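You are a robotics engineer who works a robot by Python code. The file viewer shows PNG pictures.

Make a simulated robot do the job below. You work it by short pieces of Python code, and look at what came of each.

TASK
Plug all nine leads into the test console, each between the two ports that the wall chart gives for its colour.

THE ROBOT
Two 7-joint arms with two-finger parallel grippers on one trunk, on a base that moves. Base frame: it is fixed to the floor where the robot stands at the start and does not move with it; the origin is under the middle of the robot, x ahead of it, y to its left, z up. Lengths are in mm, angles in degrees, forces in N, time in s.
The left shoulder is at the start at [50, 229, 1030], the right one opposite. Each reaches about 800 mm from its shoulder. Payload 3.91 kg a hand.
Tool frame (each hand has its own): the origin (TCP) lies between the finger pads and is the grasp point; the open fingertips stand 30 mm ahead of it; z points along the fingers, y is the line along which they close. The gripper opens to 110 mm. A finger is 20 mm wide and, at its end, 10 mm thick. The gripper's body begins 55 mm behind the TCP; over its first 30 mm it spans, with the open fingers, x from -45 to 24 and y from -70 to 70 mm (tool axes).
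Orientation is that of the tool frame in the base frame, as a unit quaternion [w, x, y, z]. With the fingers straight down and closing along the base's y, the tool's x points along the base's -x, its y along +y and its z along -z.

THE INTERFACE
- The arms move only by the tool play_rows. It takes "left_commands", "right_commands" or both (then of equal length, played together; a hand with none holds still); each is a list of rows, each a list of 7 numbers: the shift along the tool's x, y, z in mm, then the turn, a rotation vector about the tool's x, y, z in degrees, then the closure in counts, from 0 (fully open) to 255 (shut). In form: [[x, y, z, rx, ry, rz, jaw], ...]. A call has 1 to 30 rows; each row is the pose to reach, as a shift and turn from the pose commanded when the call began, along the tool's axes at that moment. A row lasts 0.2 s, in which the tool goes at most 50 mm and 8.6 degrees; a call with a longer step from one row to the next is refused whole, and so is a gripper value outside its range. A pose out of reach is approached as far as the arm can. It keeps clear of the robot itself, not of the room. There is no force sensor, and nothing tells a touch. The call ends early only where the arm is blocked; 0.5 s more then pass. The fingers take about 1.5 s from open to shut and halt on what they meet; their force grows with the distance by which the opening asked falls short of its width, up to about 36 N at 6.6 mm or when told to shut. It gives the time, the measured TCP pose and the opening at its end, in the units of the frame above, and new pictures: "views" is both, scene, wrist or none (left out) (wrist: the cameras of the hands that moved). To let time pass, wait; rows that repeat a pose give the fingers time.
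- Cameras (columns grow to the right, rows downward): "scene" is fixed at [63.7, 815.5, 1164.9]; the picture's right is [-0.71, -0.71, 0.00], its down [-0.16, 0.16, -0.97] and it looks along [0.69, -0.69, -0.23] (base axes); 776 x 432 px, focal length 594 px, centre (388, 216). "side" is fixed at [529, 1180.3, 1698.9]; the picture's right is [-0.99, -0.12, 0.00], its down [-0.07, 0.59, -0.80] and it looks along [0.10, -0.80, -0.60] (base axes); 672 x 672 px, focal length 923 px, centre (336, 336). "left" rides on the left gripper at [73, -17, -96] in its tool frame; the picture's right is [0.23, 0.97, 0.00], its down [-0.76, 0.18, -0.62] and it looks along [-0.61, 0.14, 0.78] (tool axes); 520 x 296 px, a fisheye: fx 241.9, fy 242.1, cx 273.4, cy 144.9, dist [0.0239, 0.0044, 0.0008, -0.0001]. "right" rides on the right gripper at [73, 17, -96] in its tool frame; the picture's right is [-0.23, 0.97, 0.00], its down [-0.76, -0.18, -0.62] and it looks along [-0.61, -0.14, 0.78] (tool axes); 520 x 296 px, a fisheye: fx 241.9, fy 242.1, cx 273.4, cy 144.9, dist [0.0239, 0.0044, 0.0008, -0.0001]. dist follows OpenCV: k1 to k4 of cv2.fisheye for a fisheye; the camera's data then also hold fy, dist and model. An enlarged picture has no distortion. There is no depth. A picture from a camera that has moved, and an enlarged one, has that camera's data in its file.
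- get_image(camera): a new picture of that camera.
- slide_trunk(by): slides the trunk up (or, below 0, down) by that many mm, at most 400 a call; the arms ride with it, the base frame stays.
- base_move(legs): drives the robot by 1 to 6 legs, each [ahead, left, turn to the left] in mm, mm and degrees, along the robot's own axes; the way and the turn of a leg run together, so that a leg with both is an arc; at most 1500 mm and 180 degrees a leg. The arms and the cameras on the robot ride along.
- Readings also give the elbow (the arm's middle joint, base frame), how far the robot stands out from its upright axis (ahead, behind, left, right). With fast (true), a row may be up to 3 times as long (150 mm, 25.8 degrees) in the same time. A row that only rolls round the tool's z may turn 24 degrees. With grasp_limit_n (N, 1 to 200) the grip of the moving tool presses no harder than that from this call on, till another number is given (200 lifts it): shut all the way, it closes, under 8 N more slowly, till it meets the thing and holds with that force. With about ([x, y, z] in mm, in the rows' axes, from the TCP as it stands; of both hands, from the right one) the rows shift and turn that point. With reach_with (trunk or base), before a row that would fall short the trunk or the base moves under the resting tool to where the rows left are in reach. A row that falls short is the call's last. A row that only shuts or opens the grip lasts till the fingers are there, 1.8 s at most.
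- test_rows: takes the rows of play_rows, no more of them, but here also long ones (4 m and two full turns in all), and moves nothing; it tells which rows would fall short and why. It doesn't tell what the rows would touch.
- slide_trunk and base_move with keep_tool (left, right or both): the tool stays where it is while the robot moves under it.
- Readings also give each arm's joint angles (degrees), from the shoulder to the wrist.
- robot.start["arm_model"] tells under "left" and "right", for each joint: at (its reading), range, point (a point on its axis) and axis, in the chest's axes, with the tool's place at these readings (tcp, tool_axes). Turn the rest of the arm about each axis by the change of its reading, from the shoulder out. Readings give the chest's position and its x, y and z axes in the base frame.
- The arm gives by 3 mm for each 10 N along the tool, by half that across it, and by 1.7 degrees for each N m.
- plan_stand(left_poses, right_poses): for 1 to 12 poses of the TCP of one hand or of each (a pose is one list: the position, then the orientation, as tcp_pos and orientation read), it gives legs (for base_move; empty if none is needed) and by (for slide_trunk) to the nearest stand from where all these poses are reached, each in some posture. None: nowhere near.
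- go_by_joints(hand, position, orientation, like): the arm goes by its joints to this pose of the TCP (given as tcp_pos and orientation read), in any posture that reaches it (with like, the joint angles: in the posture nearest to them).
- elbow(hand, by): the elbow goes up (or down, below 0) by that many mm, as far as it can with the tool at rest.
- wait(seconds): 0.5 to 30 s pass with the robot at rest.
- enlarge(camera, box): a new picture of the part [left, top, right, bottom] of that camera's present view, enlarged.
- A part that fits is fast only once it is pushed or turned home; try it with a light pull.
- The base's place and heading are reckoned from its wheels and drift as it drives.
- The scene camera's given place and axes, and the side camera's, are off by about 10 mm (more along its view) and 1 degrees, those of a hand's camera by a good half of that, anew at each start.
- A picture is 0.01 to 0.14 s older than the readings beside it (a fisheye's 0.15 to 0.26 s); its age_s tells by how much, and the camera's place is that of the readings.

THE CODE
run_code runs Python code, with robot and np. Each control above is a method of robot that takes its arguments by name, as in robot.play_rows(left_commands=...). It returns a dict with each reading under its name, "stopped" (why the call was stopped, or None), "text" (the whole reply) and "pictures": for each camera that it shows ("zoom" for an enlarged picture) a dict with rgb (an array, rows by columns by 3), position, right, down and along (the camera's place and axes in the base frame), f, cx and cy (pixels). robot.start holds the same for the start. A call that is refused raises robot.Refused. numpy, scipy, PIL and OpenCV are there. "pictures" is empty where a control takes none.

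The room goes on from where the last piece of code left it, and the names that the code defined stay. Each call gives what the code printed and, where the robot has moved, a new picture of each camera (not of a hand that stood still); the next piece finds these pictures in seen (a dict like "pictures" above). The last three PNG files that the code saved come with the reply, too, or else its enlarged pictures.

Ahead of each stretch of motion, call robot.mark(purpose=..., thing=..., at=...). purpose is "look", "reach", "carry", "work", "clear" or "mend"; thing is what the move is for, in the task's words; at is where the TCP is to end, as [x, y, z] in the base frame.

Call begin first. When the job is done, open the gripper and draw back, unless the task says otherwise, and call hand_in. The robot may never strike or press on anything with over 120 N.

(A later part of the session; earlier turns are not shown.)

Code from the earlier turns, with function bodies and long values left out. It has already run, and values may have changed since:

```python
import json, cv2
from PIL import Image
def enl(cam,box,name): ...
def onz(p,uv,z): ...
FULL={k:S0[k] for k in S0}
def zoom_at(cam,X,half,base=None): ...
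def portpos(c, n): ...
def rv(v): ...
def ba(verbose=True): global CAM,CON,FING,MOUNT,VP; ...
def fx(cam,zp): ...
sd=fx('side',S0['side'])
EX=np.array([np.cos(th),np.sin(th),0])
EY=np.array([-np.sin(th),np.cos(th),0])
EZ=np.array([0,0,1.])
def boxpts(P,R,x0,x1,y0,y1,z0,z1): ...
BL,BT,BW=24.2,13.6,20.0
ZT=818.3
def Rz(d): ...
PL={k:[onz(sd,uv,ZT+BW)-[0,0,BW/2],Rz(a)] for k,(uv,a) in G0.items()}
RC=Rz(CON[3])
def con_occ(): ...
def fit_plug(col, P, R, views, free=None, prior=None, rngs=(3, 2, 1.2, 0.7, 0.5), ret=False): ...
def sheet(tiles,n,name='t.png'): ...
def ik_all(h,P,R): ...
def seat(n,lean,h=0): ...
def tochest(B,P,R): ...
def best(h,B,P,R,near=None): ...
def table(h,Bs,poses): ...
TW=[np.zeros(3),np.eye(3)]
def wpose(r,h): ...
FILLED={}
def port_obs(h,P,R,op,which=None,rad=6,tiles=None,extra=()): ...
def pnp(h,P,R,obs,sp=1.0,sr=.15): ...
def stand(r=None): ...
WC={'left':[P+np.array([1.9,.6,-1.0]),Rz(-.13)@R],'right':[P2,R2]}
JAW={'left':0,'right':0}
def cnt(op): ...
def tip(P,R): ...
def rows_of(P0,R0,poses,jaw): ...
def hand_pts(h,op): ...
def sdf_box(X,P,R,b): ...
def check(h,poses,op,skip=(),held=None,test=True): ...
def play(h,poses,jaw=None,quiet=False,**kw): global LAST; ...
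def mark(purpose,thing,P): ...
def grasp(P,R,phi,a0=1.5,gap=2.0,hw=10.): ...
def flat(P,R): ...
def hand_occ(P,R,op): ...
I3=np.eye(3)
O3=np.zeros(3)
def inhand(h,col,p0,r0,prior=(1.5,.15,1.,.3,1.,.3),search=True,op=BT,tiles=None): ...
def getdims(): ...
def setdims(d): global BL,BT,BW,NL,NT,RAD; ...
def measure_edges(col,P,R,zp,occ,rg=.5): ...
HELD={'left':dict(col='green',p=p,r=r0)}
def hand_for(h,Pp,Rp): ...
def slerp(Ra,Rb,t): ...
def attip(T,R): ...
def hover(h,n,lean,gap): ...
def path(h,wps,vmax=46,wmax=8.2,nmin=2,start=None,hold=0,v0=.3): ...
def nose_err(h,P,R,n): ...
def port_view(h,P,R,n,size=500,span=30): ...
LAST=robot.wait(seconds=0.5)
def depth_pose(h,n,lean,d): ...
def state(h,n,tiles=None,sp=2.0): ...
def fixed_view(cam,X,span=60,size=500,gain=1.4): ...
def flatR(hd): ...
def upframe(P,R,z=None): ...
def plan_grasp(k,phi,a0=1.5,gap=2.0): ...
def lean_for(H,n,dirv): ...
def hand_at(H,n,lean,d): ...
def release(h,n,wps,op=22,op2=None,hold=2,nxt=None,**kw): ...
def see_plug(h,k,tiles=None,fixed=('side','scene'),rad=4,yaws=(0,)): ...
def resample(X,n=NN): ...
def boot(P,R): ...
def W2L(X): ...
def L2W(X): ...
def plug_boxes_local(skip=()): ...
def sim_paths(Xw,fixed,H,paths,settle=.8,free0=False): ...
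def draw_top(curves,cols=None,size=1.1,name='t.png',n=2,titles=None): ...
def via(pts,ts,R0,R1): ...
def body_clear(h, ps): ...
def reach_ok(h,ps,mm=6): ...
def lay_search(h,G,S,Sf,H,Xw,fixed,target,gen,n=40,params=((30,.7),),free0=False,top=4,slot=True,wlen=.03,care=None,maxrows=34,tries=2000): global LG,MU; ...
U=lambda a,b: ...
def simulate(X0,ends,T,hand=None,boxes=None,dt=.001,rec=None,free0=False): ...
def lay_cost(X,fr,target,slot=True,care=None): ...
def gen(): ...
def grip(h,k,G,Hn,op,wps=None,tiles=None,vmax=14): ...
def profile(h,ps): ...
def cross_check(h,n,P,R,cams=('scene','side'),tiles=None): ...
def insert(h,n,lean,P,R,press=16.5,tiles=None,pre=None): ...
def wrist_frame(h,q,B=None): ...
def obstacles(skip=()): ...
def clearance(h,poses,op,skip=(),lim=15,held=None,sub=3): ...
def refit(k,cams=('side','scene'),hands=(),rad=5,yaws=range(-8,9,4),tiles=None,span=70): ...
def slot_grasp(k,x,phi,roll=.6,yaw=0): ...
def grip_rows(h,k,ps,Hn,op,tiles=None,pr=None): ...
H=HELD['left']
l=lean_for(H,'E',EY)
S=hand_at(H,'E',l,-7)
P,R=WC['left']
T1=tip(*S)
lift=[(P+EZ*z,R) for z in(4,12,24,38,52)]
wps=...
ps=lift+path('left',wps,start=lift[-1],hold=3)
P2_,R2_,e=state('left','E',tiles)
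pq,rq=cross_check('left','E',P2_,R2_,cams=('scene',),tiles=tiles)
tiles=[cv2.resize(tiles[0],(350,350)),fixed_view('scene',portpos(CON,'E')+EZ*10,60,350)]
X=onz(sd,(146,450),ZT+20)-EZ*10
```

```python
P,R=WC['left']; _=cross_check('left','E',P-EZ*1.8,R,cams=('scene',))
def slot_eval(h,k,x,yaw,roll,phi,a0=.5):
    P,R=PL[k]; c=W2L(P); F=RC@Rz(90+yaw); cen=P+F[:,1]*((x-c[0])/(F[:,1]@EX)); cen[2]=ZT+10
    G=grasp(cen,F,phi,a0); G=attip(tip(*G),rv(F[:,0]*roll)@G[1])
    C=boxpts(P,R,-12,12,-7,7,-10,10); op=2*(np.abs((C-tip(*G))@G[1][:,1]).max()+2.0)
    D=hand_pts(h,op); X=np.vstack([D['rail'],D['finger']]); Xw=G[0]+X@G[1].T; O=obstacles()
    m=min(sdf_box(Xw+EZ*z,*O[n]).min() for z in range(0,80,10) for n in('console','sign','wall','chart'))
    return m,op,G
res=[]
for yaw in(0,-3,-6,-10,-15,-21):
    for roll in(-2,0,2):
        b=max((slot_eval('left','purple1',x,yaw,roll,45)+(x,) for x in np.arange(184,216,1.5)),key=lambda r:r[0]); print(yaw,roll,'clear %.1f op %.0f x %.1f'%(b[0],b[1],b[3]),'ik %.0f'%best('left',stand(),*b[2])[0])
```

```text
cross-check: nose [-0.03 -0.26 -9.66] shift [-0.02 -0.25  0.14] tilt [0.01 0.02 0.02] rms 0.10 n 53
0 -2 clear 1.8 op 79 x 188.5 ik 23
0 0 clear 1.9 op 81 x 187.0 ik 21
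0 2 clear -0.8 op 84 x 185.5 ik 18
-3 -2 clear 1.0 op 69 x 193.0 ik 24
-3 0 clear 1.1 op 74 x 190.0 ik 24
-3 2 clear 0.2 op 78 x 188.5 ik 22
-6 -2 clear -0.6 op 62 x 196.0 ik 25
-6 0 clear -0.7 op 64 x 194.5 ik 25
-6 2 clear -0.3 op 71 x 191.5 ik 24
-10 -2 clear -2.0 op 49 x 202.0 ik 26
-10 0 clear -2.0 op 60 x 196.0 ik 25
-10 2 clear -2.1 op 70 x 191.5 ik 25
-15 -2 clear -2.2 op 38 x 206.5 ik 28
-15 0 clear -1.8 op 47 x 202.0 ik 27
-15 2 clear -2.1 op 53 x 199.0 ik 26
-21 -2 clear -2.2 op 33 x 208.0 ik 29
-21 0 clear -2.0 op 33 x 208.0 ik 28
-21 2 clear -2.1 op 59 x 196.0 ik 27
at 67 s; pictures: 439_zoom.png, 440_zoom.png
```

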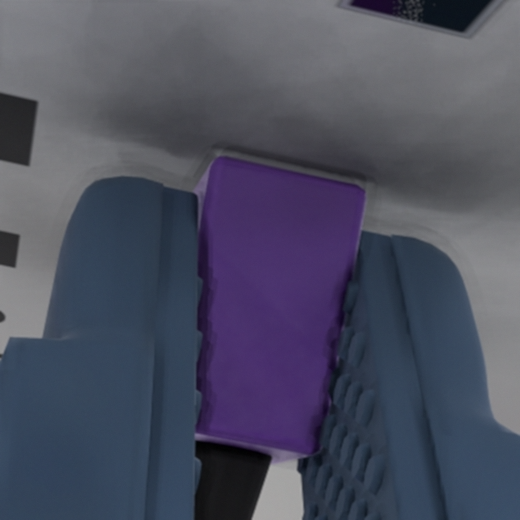

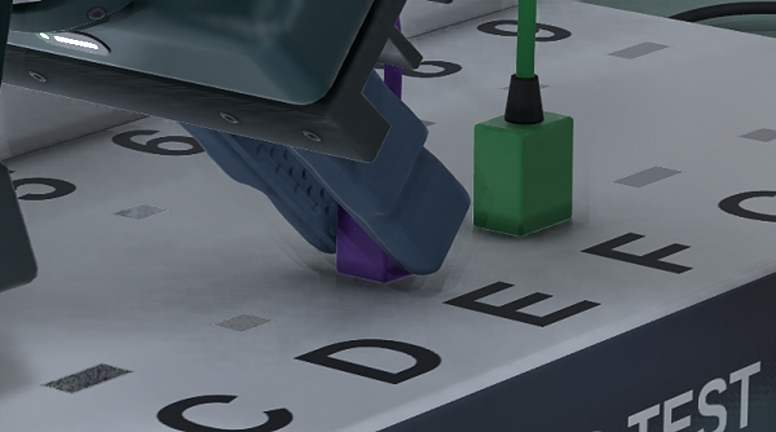

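```python
def slot_grasp(k,x,phi,a0=.5,roll=0):
    P,R=PL[k]; c=W2L(P); F=RC@Rz(90); G=grasp(L2W([x,c[1],ZT+10-CON[2]]),F,phi,a0); G=attip(tip(*G),rv(EY*roll)@G[1])
    g0=grasp(O3,I3,phi,a0); return G,dict(col=k[:-1],p=-g0[1].T@g0[0],r=g0[1].T,w=BT,phi=phi)
G,Hn=slot_grasp('purple1',189,45)
def slot_down(G,dx=-3.3): return [(G[0]+EZ*z+EX*dx*w,G[1]) for z,w in((62,1.4),(58,1),(52,1),(43,1),(33,1),(25,.95),(19,.5),(13,.1),(7,0),(2,0),(0,0))]
dn=slot_down(G); print(clearance('left',dn,77,(),sub=5))
P,R=WC['left']; pre=(G[0]+EZ*64-EX*8,G[1])
wps=[(P-R[:,2]*42,R),attip(L2W([5,-90,105]),slerp(R,G[1],.35)),attip(L2W([80,0,128]),slerp(R,G[1],.88)),attip(L2W([170,11,88]),G[1]),pre]
FILLED['E']='purple'; ps=path('left',wps,hold=3); check('left',ps[:4],22,('E',),test=False); check('left',ps,77,('E','F'),test=False); print(clearance('left',ps[4:],77))
```

```text
{('finger', 'console'): (2.7, 4), ('finger', 'sign'): (3.9, 0), ('finger', 'wall'): (6.3, 8), ('finger', 'chart'): (6.7, 1), ('rail', 'sign'): (3.2, 4), ('rail', 'wall'): (4.3, 8), ('rail', 'chart'): (1.7, 6), ('wrist', 'chart'): (9.0, 8), ('finger', 'purple1'): (2.1, 9), ('wrist', 'wall'): (13.3, 8), ('finger', 'purple1n'): (6.0, 10), ('rail', 'console'): (4.0, 10), ('finger', 'table'): (2.0, 10)}
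4 rows; ik: min margin 25, max step 9, end [ 84  58 -94 119  99 -54 -30], none at []
  clear: {('finger', 'console'): (13.6, 0)}
21 rows; ik: min margin 11, max step 14, end [  91    7 -129   53   85  -94  -40], none at []
  clear: {('finger', 'console'): (10.7, 17), ('finger', 'sign'): (-0.3, 15), ('finger', 'chart'): (10.0, 16), ('rail', 'chart'): (8.0, 16), ('rail', 'wall'): (12.3, 16), ('finger', 'wall'): (14.3, 16), ('rail', 'sign'): (11.3, 17)}
{('finger', 'sign'): (-0.3, 11), ('finger', 'chart'): (10.0, 12), ('rail', 'chart'): (8.0, 12), ('rail', 'wall'): (12.3, 12), ('finger', 'wall'): (14.3, 12), ('finger', 'console'): (10.7, 13), ('rail', 'sign'): (11.3, 13)}
at 67 s; pictures: none, as the robot has not moved
```

```python
def slot_down(G,dx=-3.3): return [(G[0]+EZ*z+EX*dx*w,G[1]) for z,w in((62,1.3),(58,1),(52,1),(43,1),(33,1),(25,1),(19,.75),(14,.25),(8,0),(3,0),(0,0))]
pre=(G[0]+EZ*64-EX*6,G[1])
wps=[(P-R[:,2]*42,R),attip(L2W([5,-90,105]),slerp(R,G[1],.35)),attip(L2W([85,0,128]),slerp(R,G[1],.88)),attip(L2W([179,11,88]),G[1]),pre]
ps=path('left',wps,hold=3); print(clearance('left',ps[4:],77))
release('left','E',wps,op=22,op2=77,hold=3,nxt=('reach','purple lead',G[0]))
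tiles=[]; p,r=see_plug('left','purple1',tiles,rad=6,yaws=(-6,-3,0,3,6))
P,R=WC['left']; ob=port_obs('left',P,R,77); print([n for n,_ in ob])
if len(ob): P2_,R2_,inf=pnp('left',P,R,ob,2,.25); print(inf)
tiles.append(fixed_view('scene',portpos(CON,'E')+EZ*10-EY*25,100,450)); sheet(tiles,2)
```

```text
{('finger', 'chart'): (8.0, 13), ('rail', 'chart'): (6.0, 17), ('finger', 'sign'): (2.3, 12), ('finger', 'wall'): (12.3, 17), ('rail', 'wall'): (10.3, 17), ('finger', 'console'): (11.3, 14), ('rail', 'sign'): (11.3, 14)}
t 72.6 read-cmd [ 1.47 -0.34  0.17] [-0.18  0.26 -0.04] open 76.6 q [  88    7 -122   51   80  -97  -41] elb [ 659  307 1173] chest z 1194.5
purple1 seen-known [-1.19  0.3  -0.13] yaw -0.0 score 0.96 rms 0.07 n 73
['1', 'A', 'B', 'C']
{'x': array([ 1.24, -0.01,  0.37, -0.2 ,  0.25, -0.04]), 'sd': array([0.13, 0.23, 0.51, 0.08, 0.13, 0.06]), 'rms': 0.016662045530621294}
at 73 s; pictures: scene, left, side, t.png
```

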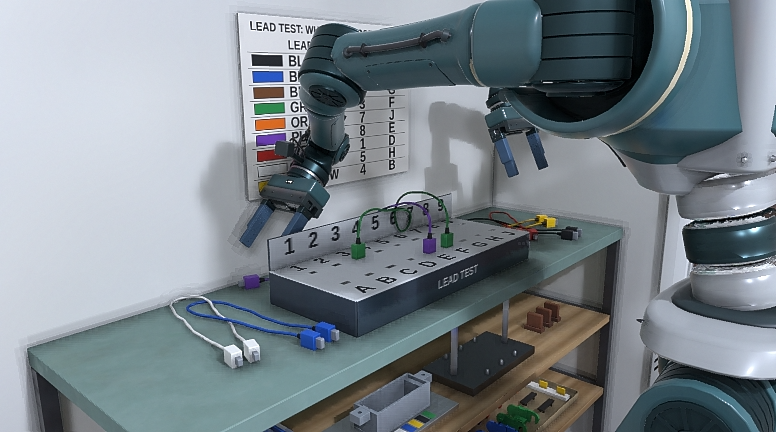

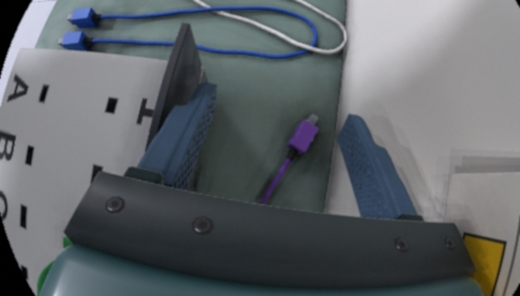

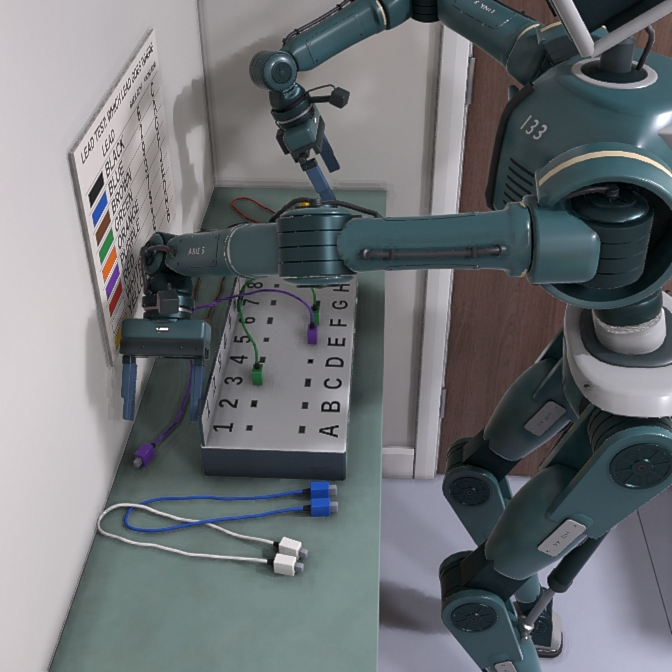

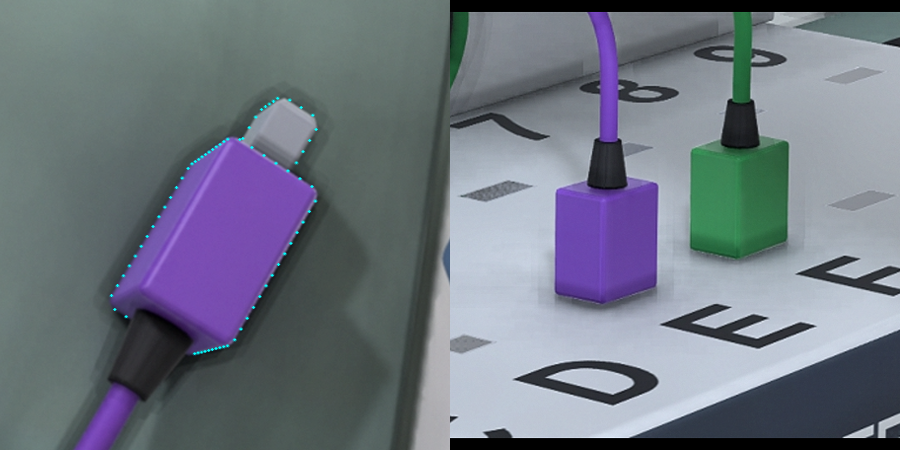

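```python
WC['left']=[P2_,R2_]; tiles=[]
grip_rows('left','purple1',slot_down(G),Hn,77,tiles,pr=(2.5,.15,1.,.3,2.5,.3))
tiles.append(fixed_view('side',L2W([189,10,-40]),70,500,1.5)); tiles.append(fixed_view('scene',L2W([189,10,-40]),70,500,1.5)); sheet(tiles,3)
```

```text
t 76.2 read-cmd [-0.58 -0.93  1.49] [ 0.15 -0.17 -0.  ] open 12.9 q [  79    2 -123   37   76  -92  -44] elb [ 648  277 1123] chest z 1194.5
in hand: off [-2.26  0.01 -0.24] [-0.02  1.6   0.02] sd [0.29 0.11 0.7  0.28 0.94 0.25] rms 0.05 n 27
at 76 s; pictures: scene, left, side, t.png
```

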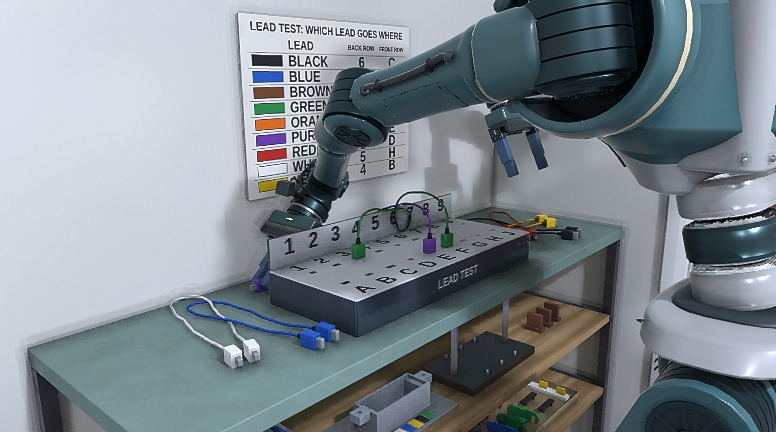

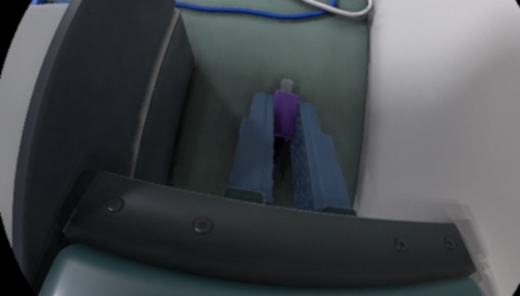

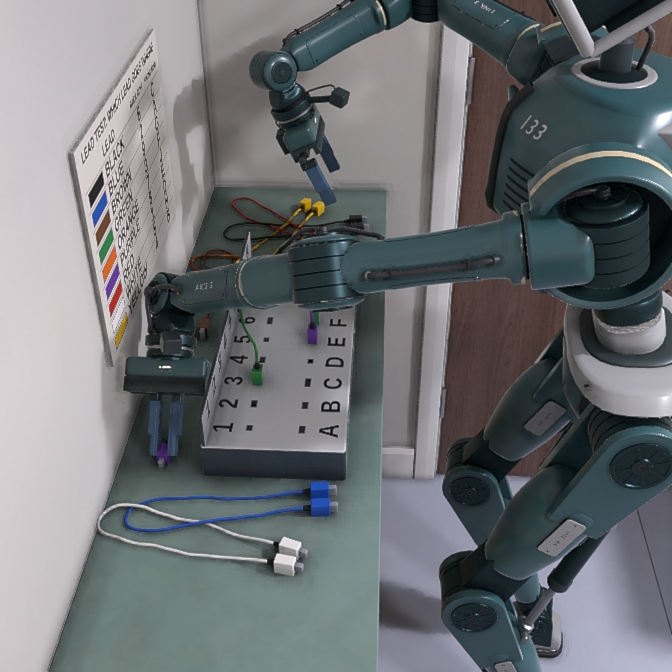

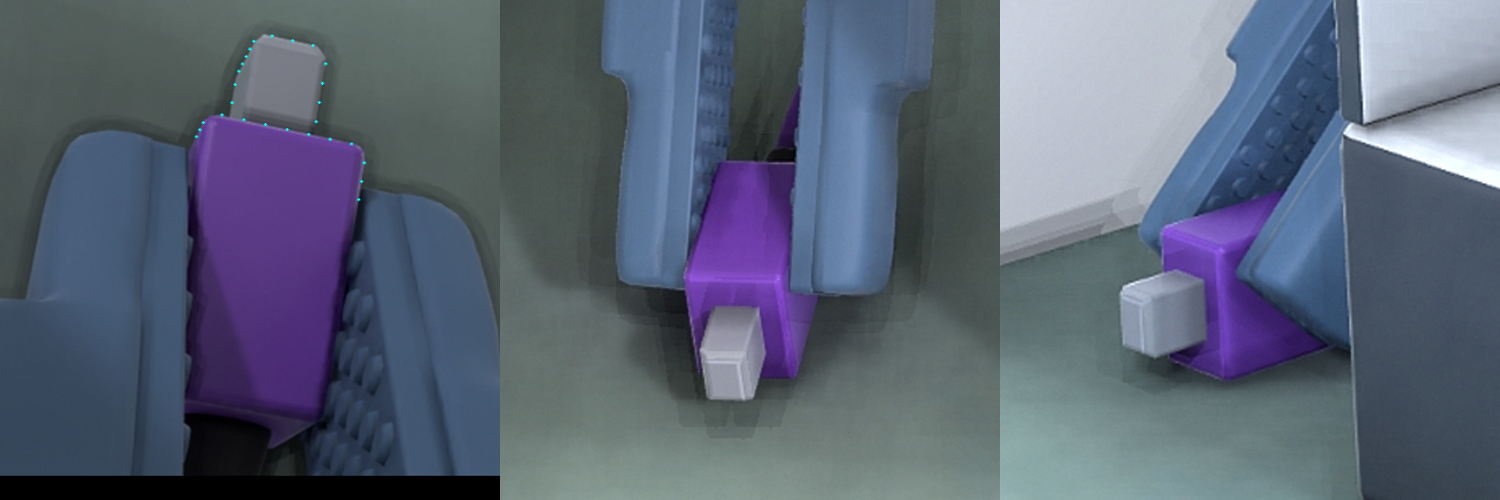

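```python
P,R=WC['left']; H=HELD['left']; occ=hand_occ(P,R,14)+con_occ(); Pp=P+R@H['p']
V=[(fx(c,zoom_at(c,Pp,50 if c=='scene' else 56,fx(c,FULL[c]))),occ) for c in('side','scene')]
Pq,Rq,inf=fit_plug('purple',Pp,R@Hn['r'],V,prior=[2,2,1,1,2,1],rngs=(1,.6,.4)); print(W2L(Pq),Pq-Pp,inf['x'],inf['sd'])
p,r,inf,zp=inhand('left','purple',H['p'],Hn['r'],prior=(1,.15,.5,.3,.5,.3),op=14,search=False); print(Hn['r'].T@(p-Hn['p']),inf['x']); H['p'],H['r'],H['prior']=p,r,(1.5,.15,.6,.3,.7,.3)
l=lean_for(H,'8',EY); S=hand_at(H,'8',l,-7); T1=tip(*S); print(clearance('left',[hand_at(H,'8',l,10)],14))
lift=[(P+EZ*z-EX*dx,R) for z,dx in((4,.8),(12,2.6),(24,3.3),(38,3.3),(54,3.3))]
wps=[attip(tip(P,R)+EZ*105-EX*18,R),attip(L2W([120,-30,135]),slerp(R,S[1],.15)),attip(L2W([68,-220,165]),slerp(R,S[1],.65)),attip(T1+EZ*62-EY*4-EX*3,slerp(R,S[1],.98)),S]
ps=lift+path('left',wps,start=lift[-1],hold=3); profile('left',ps); check('left',ps,14,held=(H['p'],H['r']))
def hand_gap(ps,h='left'):
    o='right' if h=='left' else 'left'; P,R=WC[o]; A=np.vstack([P+X@R.T for X in hand_pts(o,LAST[o+'_opening']).values()])[::7]; E=TW[1]@np.array(LAST[o+'_elbow'])+TW[0]; Wr=P-190*R[:,2]
    seg=np.array([Wr+(E-Wr)*t for t in np.linspace(0,1,12)]); m=1e9
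    for p,r in ps:
        Bp=np.vstack([np.vstack([p+X@r.T for X in hand_pts(h,20).values()])[::15],p-190*r[:,2]])
        m=min(m,np.linalg.norm(A[:,None]-Bp,axis=2).min(),np.linalg.norm(seg[:,None]-Bp,axis=2).min()-48)
    return m
print('gap to other hand',hand_gap(ps))
```

```text
[189.23   8.09 -45.5 ] [ 0.27 -0.41  0.33] [-0.42 -0.25  0.33  0.35 -1.15  1.29] [0.1  0.1  0.08 0.42 0.35 0.36]
[-2.16  0.07 -0.44] [ 0.11  0.05 -0.2  -0.03  0.3   0.05]
{('finger', 'console'): (2.3, 0), ('rail', 'sign'): (3.6, 0)}
20/367 22/366 21/365 20/365 19/365 18/362 18/354 17/337 18/316 20/297 23/285 28/275 32/267 36/261 40/257 45/255 45/255 43/255 41/256 41/258 41/259 41/260 41/260 41/260 41/260 41/260
26 rows; ik: min margin 13, max step 10, end [  80   18 -101   84  104  -34  -32], none at []
  clear: {('finger', 'table'): (6.0, 0), ('rail', 'console'): (3.5, 0), ('rail', 'sign'): (3.2, 4), ('rail', 'wall'): (5.1, 0), ('plug', 'table'): (3.4, 0), ('wrist', 'wall'): (14.1, 0), ('wrist', 'chart'): (9.8, 0), ('rail', 'chart'): (3.1, 2), ('plug', 'console'): (7.0, 22)}
  test: every row is in reach
gap to other hand 97.44784590195245
at 76 s; pictures: scene, side, 455_zoom.png, 456_zoom.png, 457_zoom.png
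```

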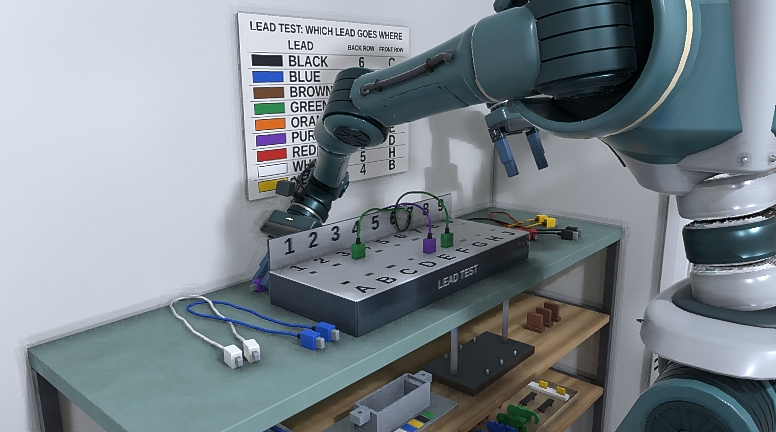

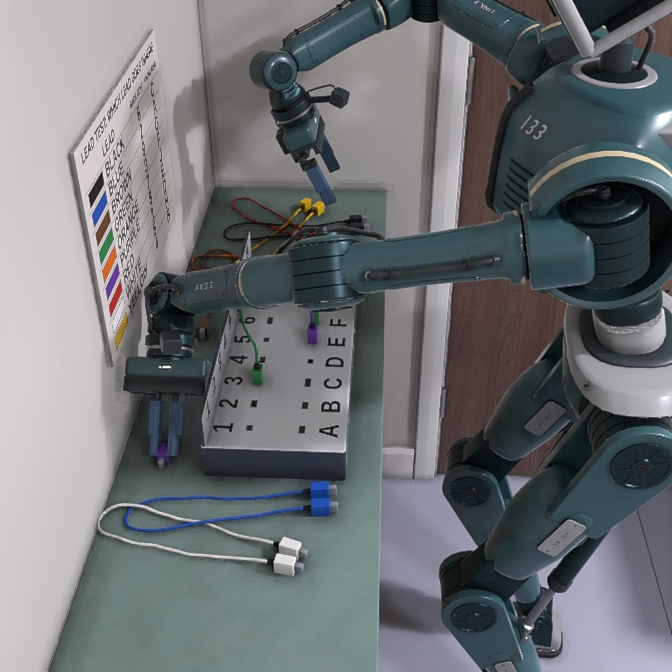

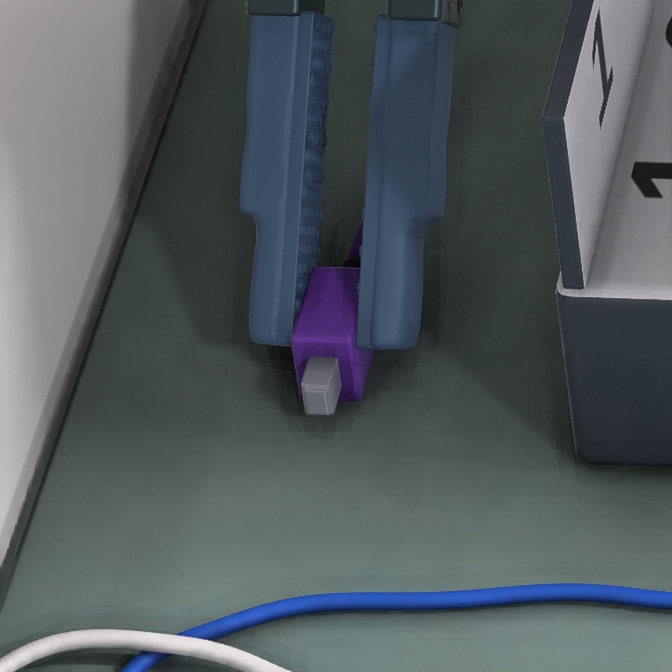

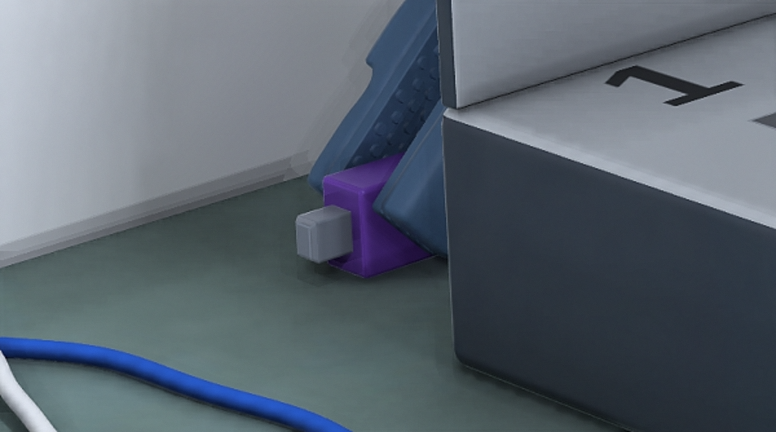

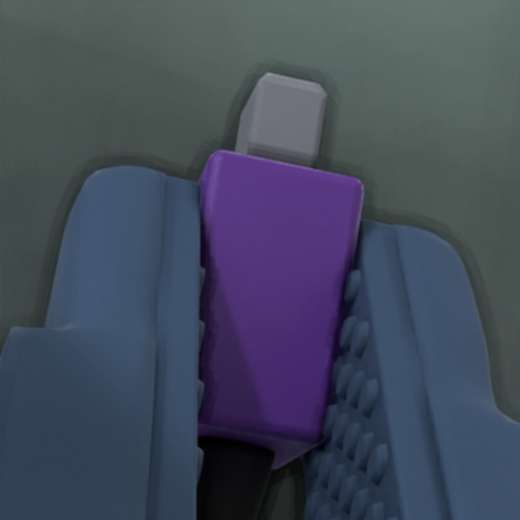

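```python
def nopic(): Image.fromarray(np.zeros((8,8,3),np.uint8)).save('n.png')
mark('carry','purple lead',S[0]); play('left',ps)
tiles=[]; P2_,R2_,e=state('left','8',tiles); tiles=[cv2.resize(tiles[0],(400,400))]
try: pq,rq=cross_check('left','8',P2_,R2_,cams=('scene',),tiles=tiles)
except Exception as ex: print(ex)
sheet(tiles,3)
```

```text
t 81.7 read-cmd [-0.61 -1.46  1.18] [-0.08 -0.18  0.2 ] open 12.9 q [ 73  18 -91  84  94 -40 -29] elb [ 635  363 1105] chest z 1193.2
ports 7HJ rms 0.01 sd [0.14 0.21 0.17] hand-cmd [-1.36 -0.42  0.91] [-0.06 -0.4   0.22] | nose [-1.02 -0.4   7.94] [ 0.39 -0.09 -0.22] | slip [-0.13 -0.04 -0.02] [-0.02  0.23 -0.09]
cross-check: nose [-0.92 -0.72  8.02] shift [ 0.09 -0.16  0.07] tilt [-0.05  0.42 -0.02] rms 0.12 n 72
at 82 s; pictures: scene, left, side, t.png
```

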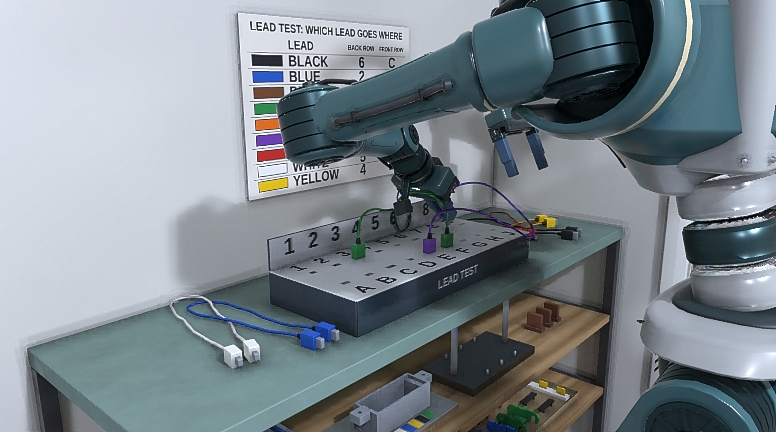

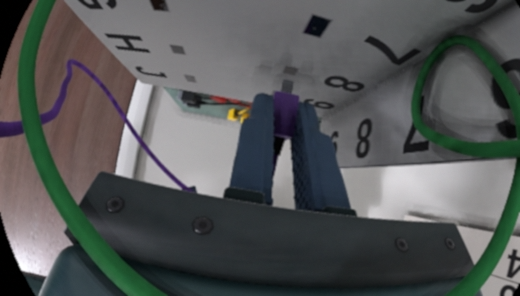

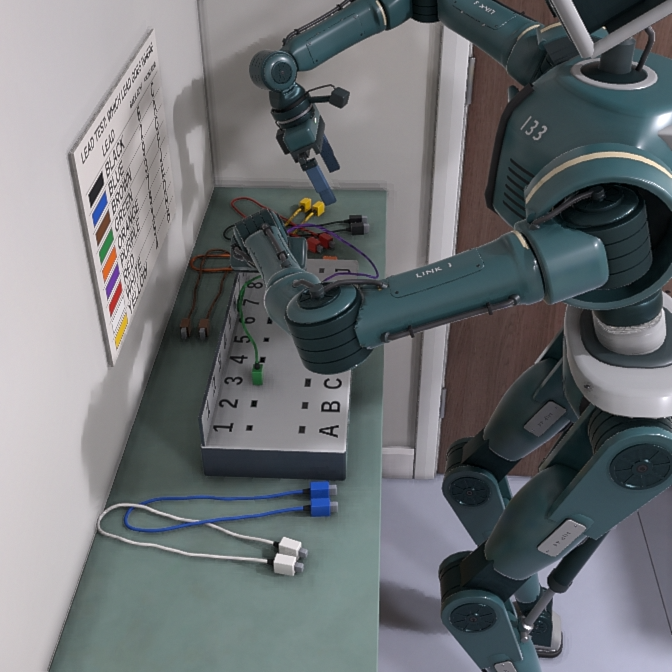

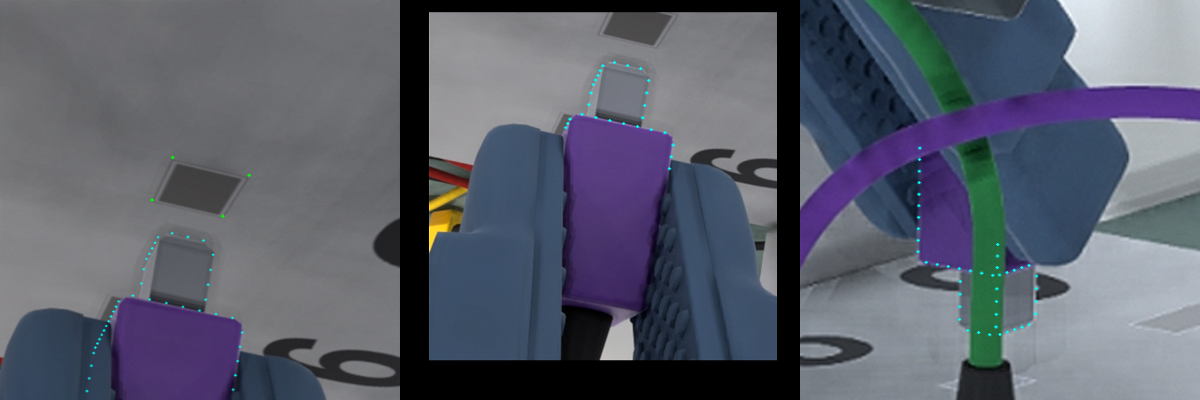

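```python
HELD['left']['p']=(HELD['left']['p']+pq)/2
tiles=[]; P2_,R2_,e=insert('left','8',l,P2_,R2_,tiles=tiles); tiles=[cv2.resize(tiles[0],(400,400)),fixed_view('scene',portpos(CON,'8')+EZ*10,60,400)]
for k in('brown1','brown2'): refit(k,cams=('side',),tiles=None)
for k in('orange1','orange2'): refit(k,cams=(),hands=('right',),tiles=None)
sheet(tiles,2)
```

```text
t 85.2 read-cmd [ 0.67 -1.25 -1.48] [ 0.05  0.21 -0.18] open 12.9 q [ 71  17 -91  82  95 -40 -32] elb [ 634  361 1096] chest z 1193.1
ports 7GHJ rms 0.02 sd [0.06 0.11 0.08] hand-cmd [ 0.18 -0.16 -1.95] [ 0.1   0.16 -0.16] | nose [ 0.   -0.09 -9.99] [-0.16  0.11  0.16] | slip [ 0.05  0.   -0.05] [-0.01 -0.01  0.01]
SEATED, HOLDS
brown1 [919.34  12.35 828.23] [ 213.57 -284.29  -45.66] moved [ 0.08  0.03 -0.04] hd 94.4 zrow [0.01 0.01 1.  ] score 0.75 rms 0.10 n 91
brown2 [889.41  10.3  828.16] [ 183.57 -284.39  -45.73] moved [ 0.13 -0.02 -0.04] hd 94.0 zrow [0.01 0.01 1.  ] score 0.76 rms 0.10 n 91
orange1 [ 711.9  -207.12  828.38] [  -7.76 -489.74  -45.51] moved [-0.44 -0.02  0.07] hd -179.1 zrow [ 0.01 -0.01  1.  ] score 0.99 rms 0.04 n 51
orange2 [ 713.11 -177.53  828.8 ] [  -4.63 -460.29  -45.09] moved [-0.31 -0.12  0.06] hd 179.9 zrow [0.01 0.   1.  ] score 1.00 rms 0.03 n 51
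at 85 s; pictures: scene, left, side, t.png
```

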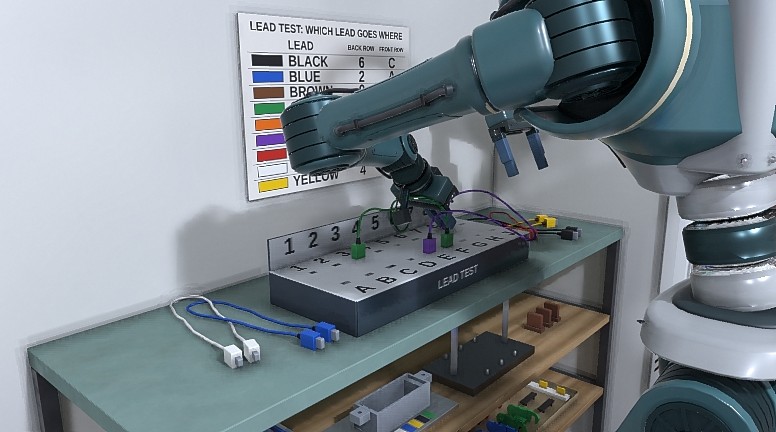

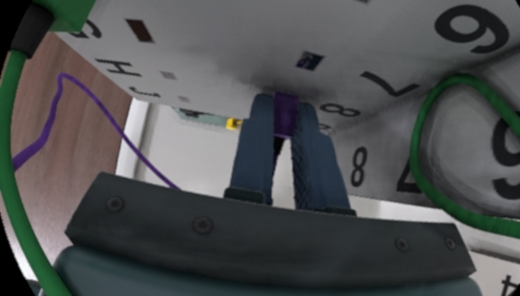

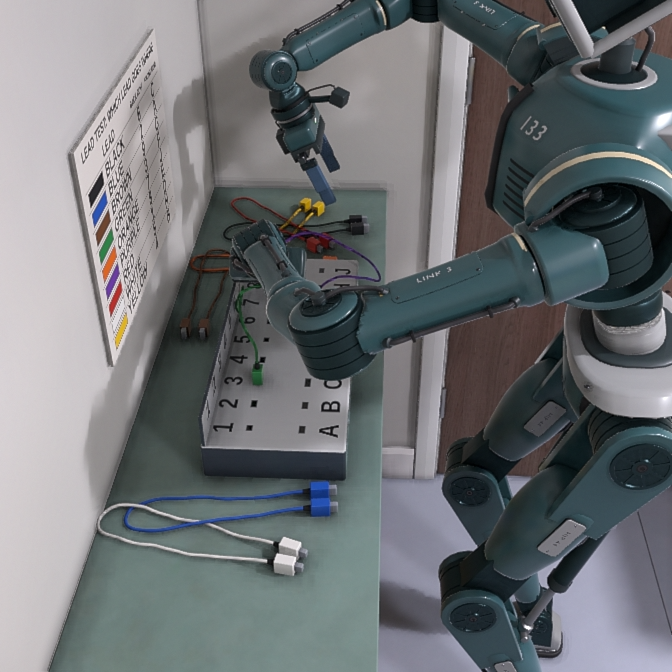

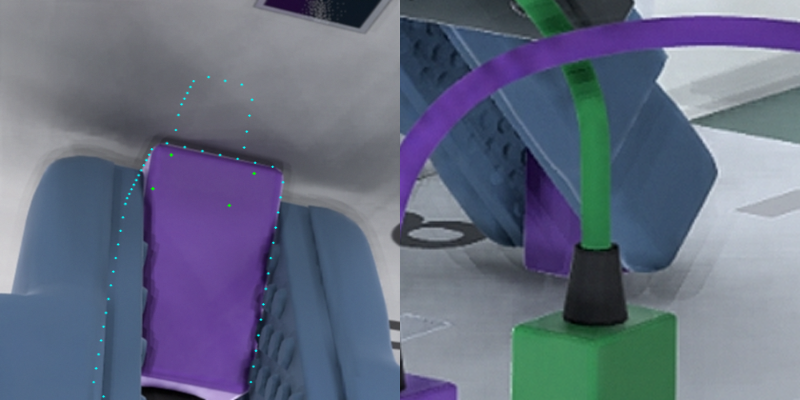

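```python
def play2(ps,jw):
    global LAST
    n=max(len(p) for p in ps.values()); ps={h:list(p)+[p[-1]]*(n-len(p)) for h,p in ps.items()}; jw={h:(list(j)+[j[-1]]*(n-len(j)) if hasattr(j,'__len__') else [j]*n) for h,j in jw.items()}
    for ii in np.array_split(np.arange(n),int(np.ceil(n/30))):
        r=robot.play_rows(**{h+'_commands':rows_of(*WC[h],[ps[h][i] for i in ii],[jw[h][i] for i in ii]) for h in ps}); LAST=r
        for h in ps:
            JAW[h]=jw[h][ii[-1]]; P,R=wpose(r,h)
            if r['stopped']: WC[h]=[P,R]; continue
            WC[h]=[a.copy() for a in ps[h][ii[-1]]]; print(h,'t %.1f read-cmd'%r['time_s'],P-WC[h][0],'open',r[h+'_opening'],'q',np.round(r[h+'_joint angles']).astype(int),'elb',np.round(r[h+'_elbow']).astype(int))
        if r['stopped']: print('STOPPED',r['text']); return False
    return True
P,R=WC['left']; Rpark=grasp(O3,Rz(186),30)[1]; parkL=attip([672,490,945],Rpark)
wl=[(P-R[:,2]*24+EZ*14,R),attip(L2W([58,-270,150]),slerp(R,Rpark,.08)),attip(L2W([20,-30,170]),slerp(R,Rpark,.55)),parkL]
FILLED['8']='purple'; psL=path('left',wl); profile('left',psL); check('left',psL,22,('8',),test=False)
PL['orange2']=list(flat(*PL['orange2'])); PL['orange1']=list(flat(*PL['orange1']))
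G,Hn=plan_grasp('orange2',39); pre=(G[0]+EZ*22-G[1][:,2]*6,G[1]); Pr,Rr=WC['right']
psR=path('right',[attip(tip(*pre)+[6,-8,55],slerp(Rr,G[1],.8)),pre],nmin=10); check('right',psR+[G],20,('orange2',),test=False); profile('right',psR+[G])
print(clearance('right',[hand_at(Hn,'J',lean_for(Hn,'J',-EY),10)],14)); nopic()
```

```text
42/259 45/258 48/254 46/247 42/238 38/229 36/224 34/211 34/201 34/196 34/196 33/202 29/211 25/224 21/239 18/257 16/276 15/290 15/297 15/300
20 rows; ik: min margin 15, max step 6, end [ 107   64 -125   83  111 -100   20], none at []
  clear: {}
11 rows; ik: min margin 20, max step 5, end [  84   29 -120   64  121  -92   29], none at []
  clear: {('finger', 'console'): (5.3, 10), ('finger', 'orange1'): (2.4, 10), ('rail', 'sign'): (13.3, 10), ('finger', 'table'): (2.0, 10), ('finger', 'orange1n'): (7.7, 10), ('rail', 'console'): (4.3, 10)}
22/232 21/239 21/248 20/256 20/257 21/256 21/254 22/252 22/250 22/250 23/246
{('finger', 'console'): (2.7, 0)}
at 85 s; pictures: n.png
```

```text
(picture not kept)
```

```python
psR=path('right',[attip(tip(*pre)+[6,-8,55],slerp(Rr,G[1],.8)),pre],nmin=18)
mark('clear','purple lead',parkL[0]); play('left',[tuple(WC['left'])],cnt(22),quiet=True); del HELD['left']
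mark('reach','orange lead',G[0]); play2({'left':psL,'right':psR},{'left':cnt(22),'right':cnt(20)})
def locate(h,sp=2,which=None):
    P,R=WC[h]; ob=port_obs(h,P,R,LAST[h+'_opening'],which=which)
    if len(ob)<2: print('ports',[n for n,_ in ob],'too few'); return P,R
    P2,R2,inf=pnp(h,P,R,ob,sp,.25); print('ports',''.join(n for n,_ in ob),'hand-cmd',inf['x'],'sd',inf['sd'][:3],'rms %.2f'%inf['rms']); return P2,R2
P2_,R2_=locate('right'); tiles=[]; p,r=see_plug('right','orange2',tiles); sheet(tiles,1)
```

```text
left t 90.4 read-cmd [ 3.88 -1.23  0.13] open 21.9 q [  93   65 -106   81  104 -106   22] elb [ 496  561 1201]
right t 90.4 read-cmd [-0.05  0.8  -0.99] open 19.9 q [  87   29 -120   66  122  -93   29] elb [ 626 -304 1172]
ports GJ hand-cmd [-0.31  0.46  0.11  0.03  0.    0.25] sd [0.17 0.2  0.84] rms 0.00
orange2 seen-known [ 0.32 -0.79 -0.  ] yaw -0.5 score 0.95 rms 0.04 n 32
at 90 s; pictures: scene, right, left, side, t.png
```

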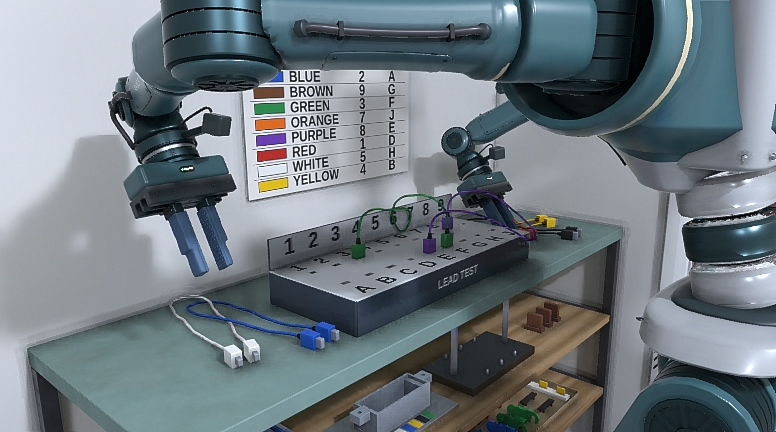

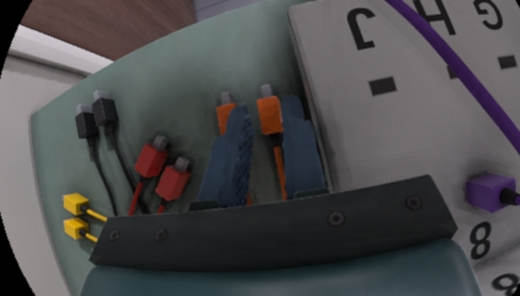

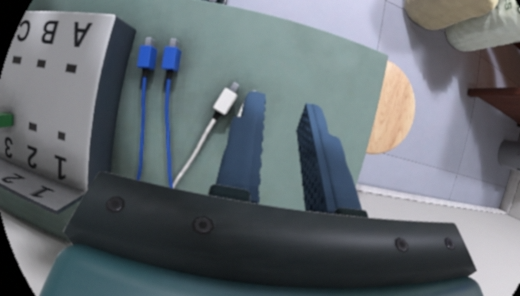

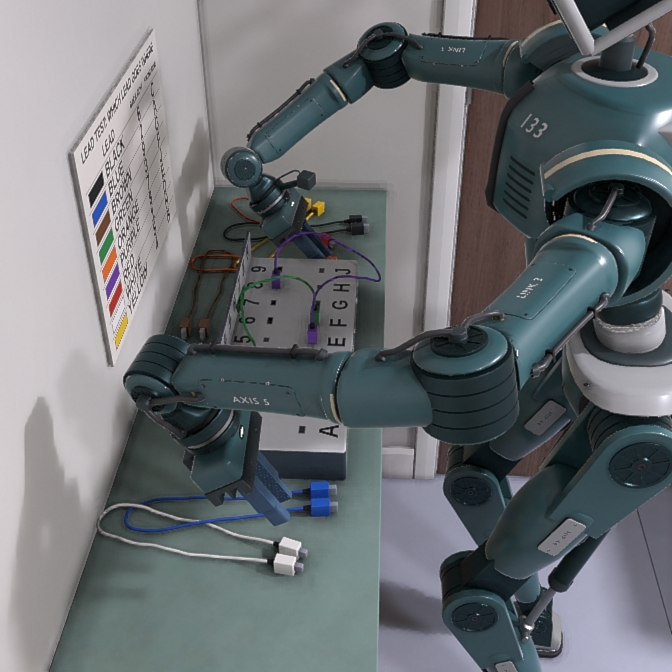

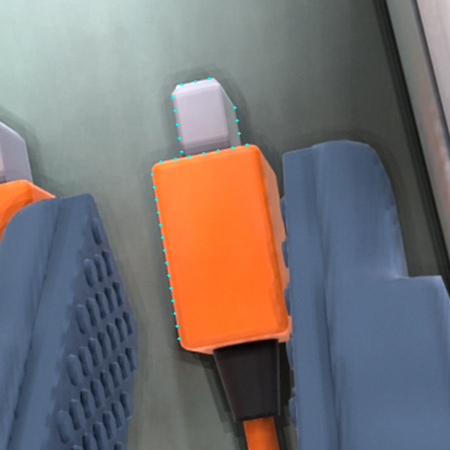

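```python
WC['right']=[WC['right'][0]-(p-PL['orange2'][0])*[1,1,0],R2_]
tiles=[]; grip('right','orange2',G,Hn,20,tiles=tiles); HELD['right']['prior']=(1.5,.15,.6,.3,.7,.3)
H=HELD['right']; l=lean_for(H,'J',-EY); S=hand_at(H,'J',l,-7); P,R=WC['right']; T1=tip(*S)
wps=[attip(tip(P,R)+EZ*24-EX*14-EY*2,R),attip(L2W([-58,-472,25]),slerp(R,S[1],.3)),attip(L2W([-35,-445,58]),slerp(R,S[1],.75)),attip(T1+EZ*20-EY*12-EX*3,slerp(R,S[1],.99)),S]
ps=path('right',wps,hold=3); profile('right',ps); check('right',ps,14,held=(H['p'],H['r']),test=False); sheet(tiles,1)
```

```text
t 92.1 read-cmd [ 0.79 -0.06  0.3 ] [ 0.07  0.12 -0.26] open 12.7 q [  85   28 -122   64  123  -91   28] elb [ 630 -302 1155] chest z 1194.5
in hand: off [0.24 0.21 0.46] [-0.02  0.06  0.27] sd [0.16 0.1  0.5  0.28 0.62 0.25] rms 0.10 n 29
23/239 24/224 26/213 29/205 32/199 33/196 35/194 33/191 24/189 24/188 25/189 29/190 31/193 33/197 35/203 39/209 41/213 42/213 43/213 43/213 43/213 43/213
22 rows; ik: min margin 24, max step 12, end [  82   63 -108  101  139  -47  -88], none at []
  clear: {('finger', 'table'): (14.0, 0), ('finger', 'console'): (9.2, 0), ('finger', 'orange1'): (3.5, 1), ('finger', 'orange1n'): (10.2, 0), ('plug', 'table'): (12.4, 0), ('plug', 'orange1'): (12.9, 1), ('plug', 'console'): (7.0, 18)}
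at 92 s; pictures: scene, right, side, t.png
```

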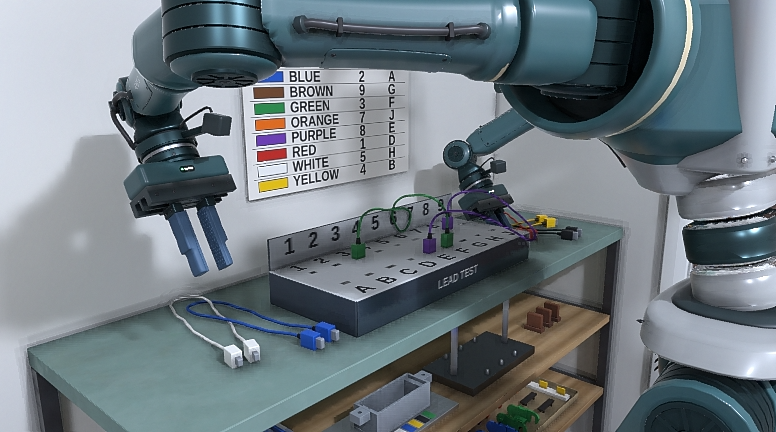

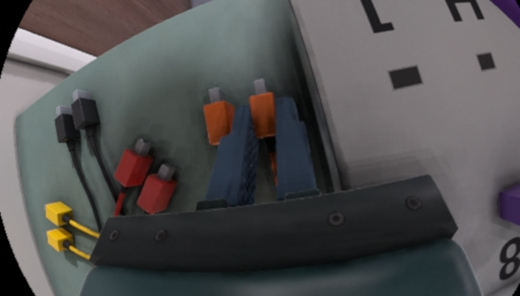

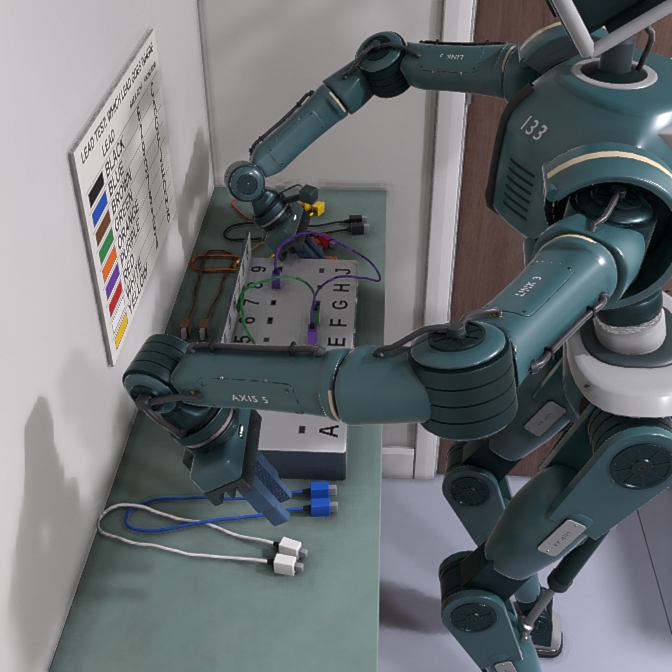

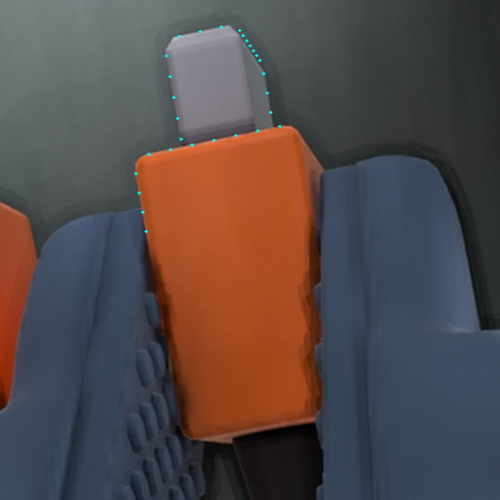

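```python
A=fx('side',enl('side',[380,410,480,510],'a')); print(LAST['stands out'],LAST['right_elbow'])
for uv in((414,476),(437,479),(441,476),(470,477),(385,474)): print(uv,onz(sd,uv,0),W2L(onz(sd,uv,0)))
pr={k:plan_grasp(k,45)[0] for k in('orange1','black1','black2','red1','red2','yellow1')}; pr['brown']=slot_grasp('brown2',186,45)[0]
for n in '1B6C7G9J': pr[n+'R']=grasp(*seat(n,-1),45)
Bs=[(299,57,0,1194),(297,105,0,1194),(297,105,4,1194),(297,105,4,1150),(296,125,4,1150),(296,125,8,1150)]
table('right',Bs,pr)
for B in Bs:
    o=[]
    for k,g in pr.items():
        Q,E,m=ik_all('right',*tochest(B,*g)); k_=(Q[:,5]<0)&(Q[:,2]<20); o.append(('%d'%(E[k_]@Rz(B[2]).T+[B[0],B[1],0])[:,1].min() if k_.any() else '-').rjust(7))
    print(str(B).ljust(24),' '.join(o))
```

```text
[608.0, 295.0, 563.0, 433.0] [629.7, -301.6, 1155.4]
(414, 476) [ 541.15 -524.59    0.  ] [-198.89 -795.38 -873.89]
(437, 479) [ 482.08 -520.62    0.  ] [-257.57 -787.56 -873.89]
(441, 476) [ 472.21 -532.56   -0.  ] [-268.2  -798.83 -873.89]
(470, 477) [ 398.19 -537.51    0.  ] [-342.39 -798.93 -873.89]
(385, 474) [ 615.78 -523.22    0.  ] [-124.33 -798.89 -873.89]
B                        orange1  black1  black2    red1    red2 yellow1   brown      1R      BR      6R      CR      7R      GR      9R      JR
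(299, 57, 0, 1194)            17      15      17      22      20      25      17      19      34      55      42      55      37      48      42
(297, 105, 0, 1194)           16      15      16      15       5      28      16      28      42      55      42      53      38      45      45
(297, 105, 4, 1194)           18      17      17      19      17      28      26      34      43      50      39      52      35      45      42
(297, 105, 4, 1150)           16      13      14      17      16      24      34      35      40      47      35      48      31      44      39
(296, 125, 4, 1150)           15      13      14      15      14      26      33      39      37      47      33      49      32      42      41
(296, 125, 8, 1150)           15      12      13      16      15      25      40      44      34      43      30      45      29      42      38
(299, 57, 0, 1194)          -311    -377    -377    -375    -346    -367    -232    -134    -212    -338    -257    -365    -400    -403    -438
(297, 105, 0, 1194)         -279    -331    -336    -317    -280    -329    -206    -134    -208    -317    -251    -339    -374    -368    -401
(297, 105, 4, 1194)         -292    -342    -345    -333    -306    -338    -229    -141    -212    -323    -255    -345    -378    -373    -403
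(297, 105, 4, 1150)         -307    -355    -358    -350    -328    -350    -248    -147    -215    -330    -259    -352    -384    -380    -409
(296, 125, 4, 1150)         -292    -336    -340    -327    -303    -333    -236    -146    -214    -320    -256    -339    -371    -364    -392
(296, 125, 8, 1150)         -301    -342    -345    -335    -316    -339    -249    -151    -216    -325    -259    -344    -372    -367    -391
at 92 s; pictures: a.png
```

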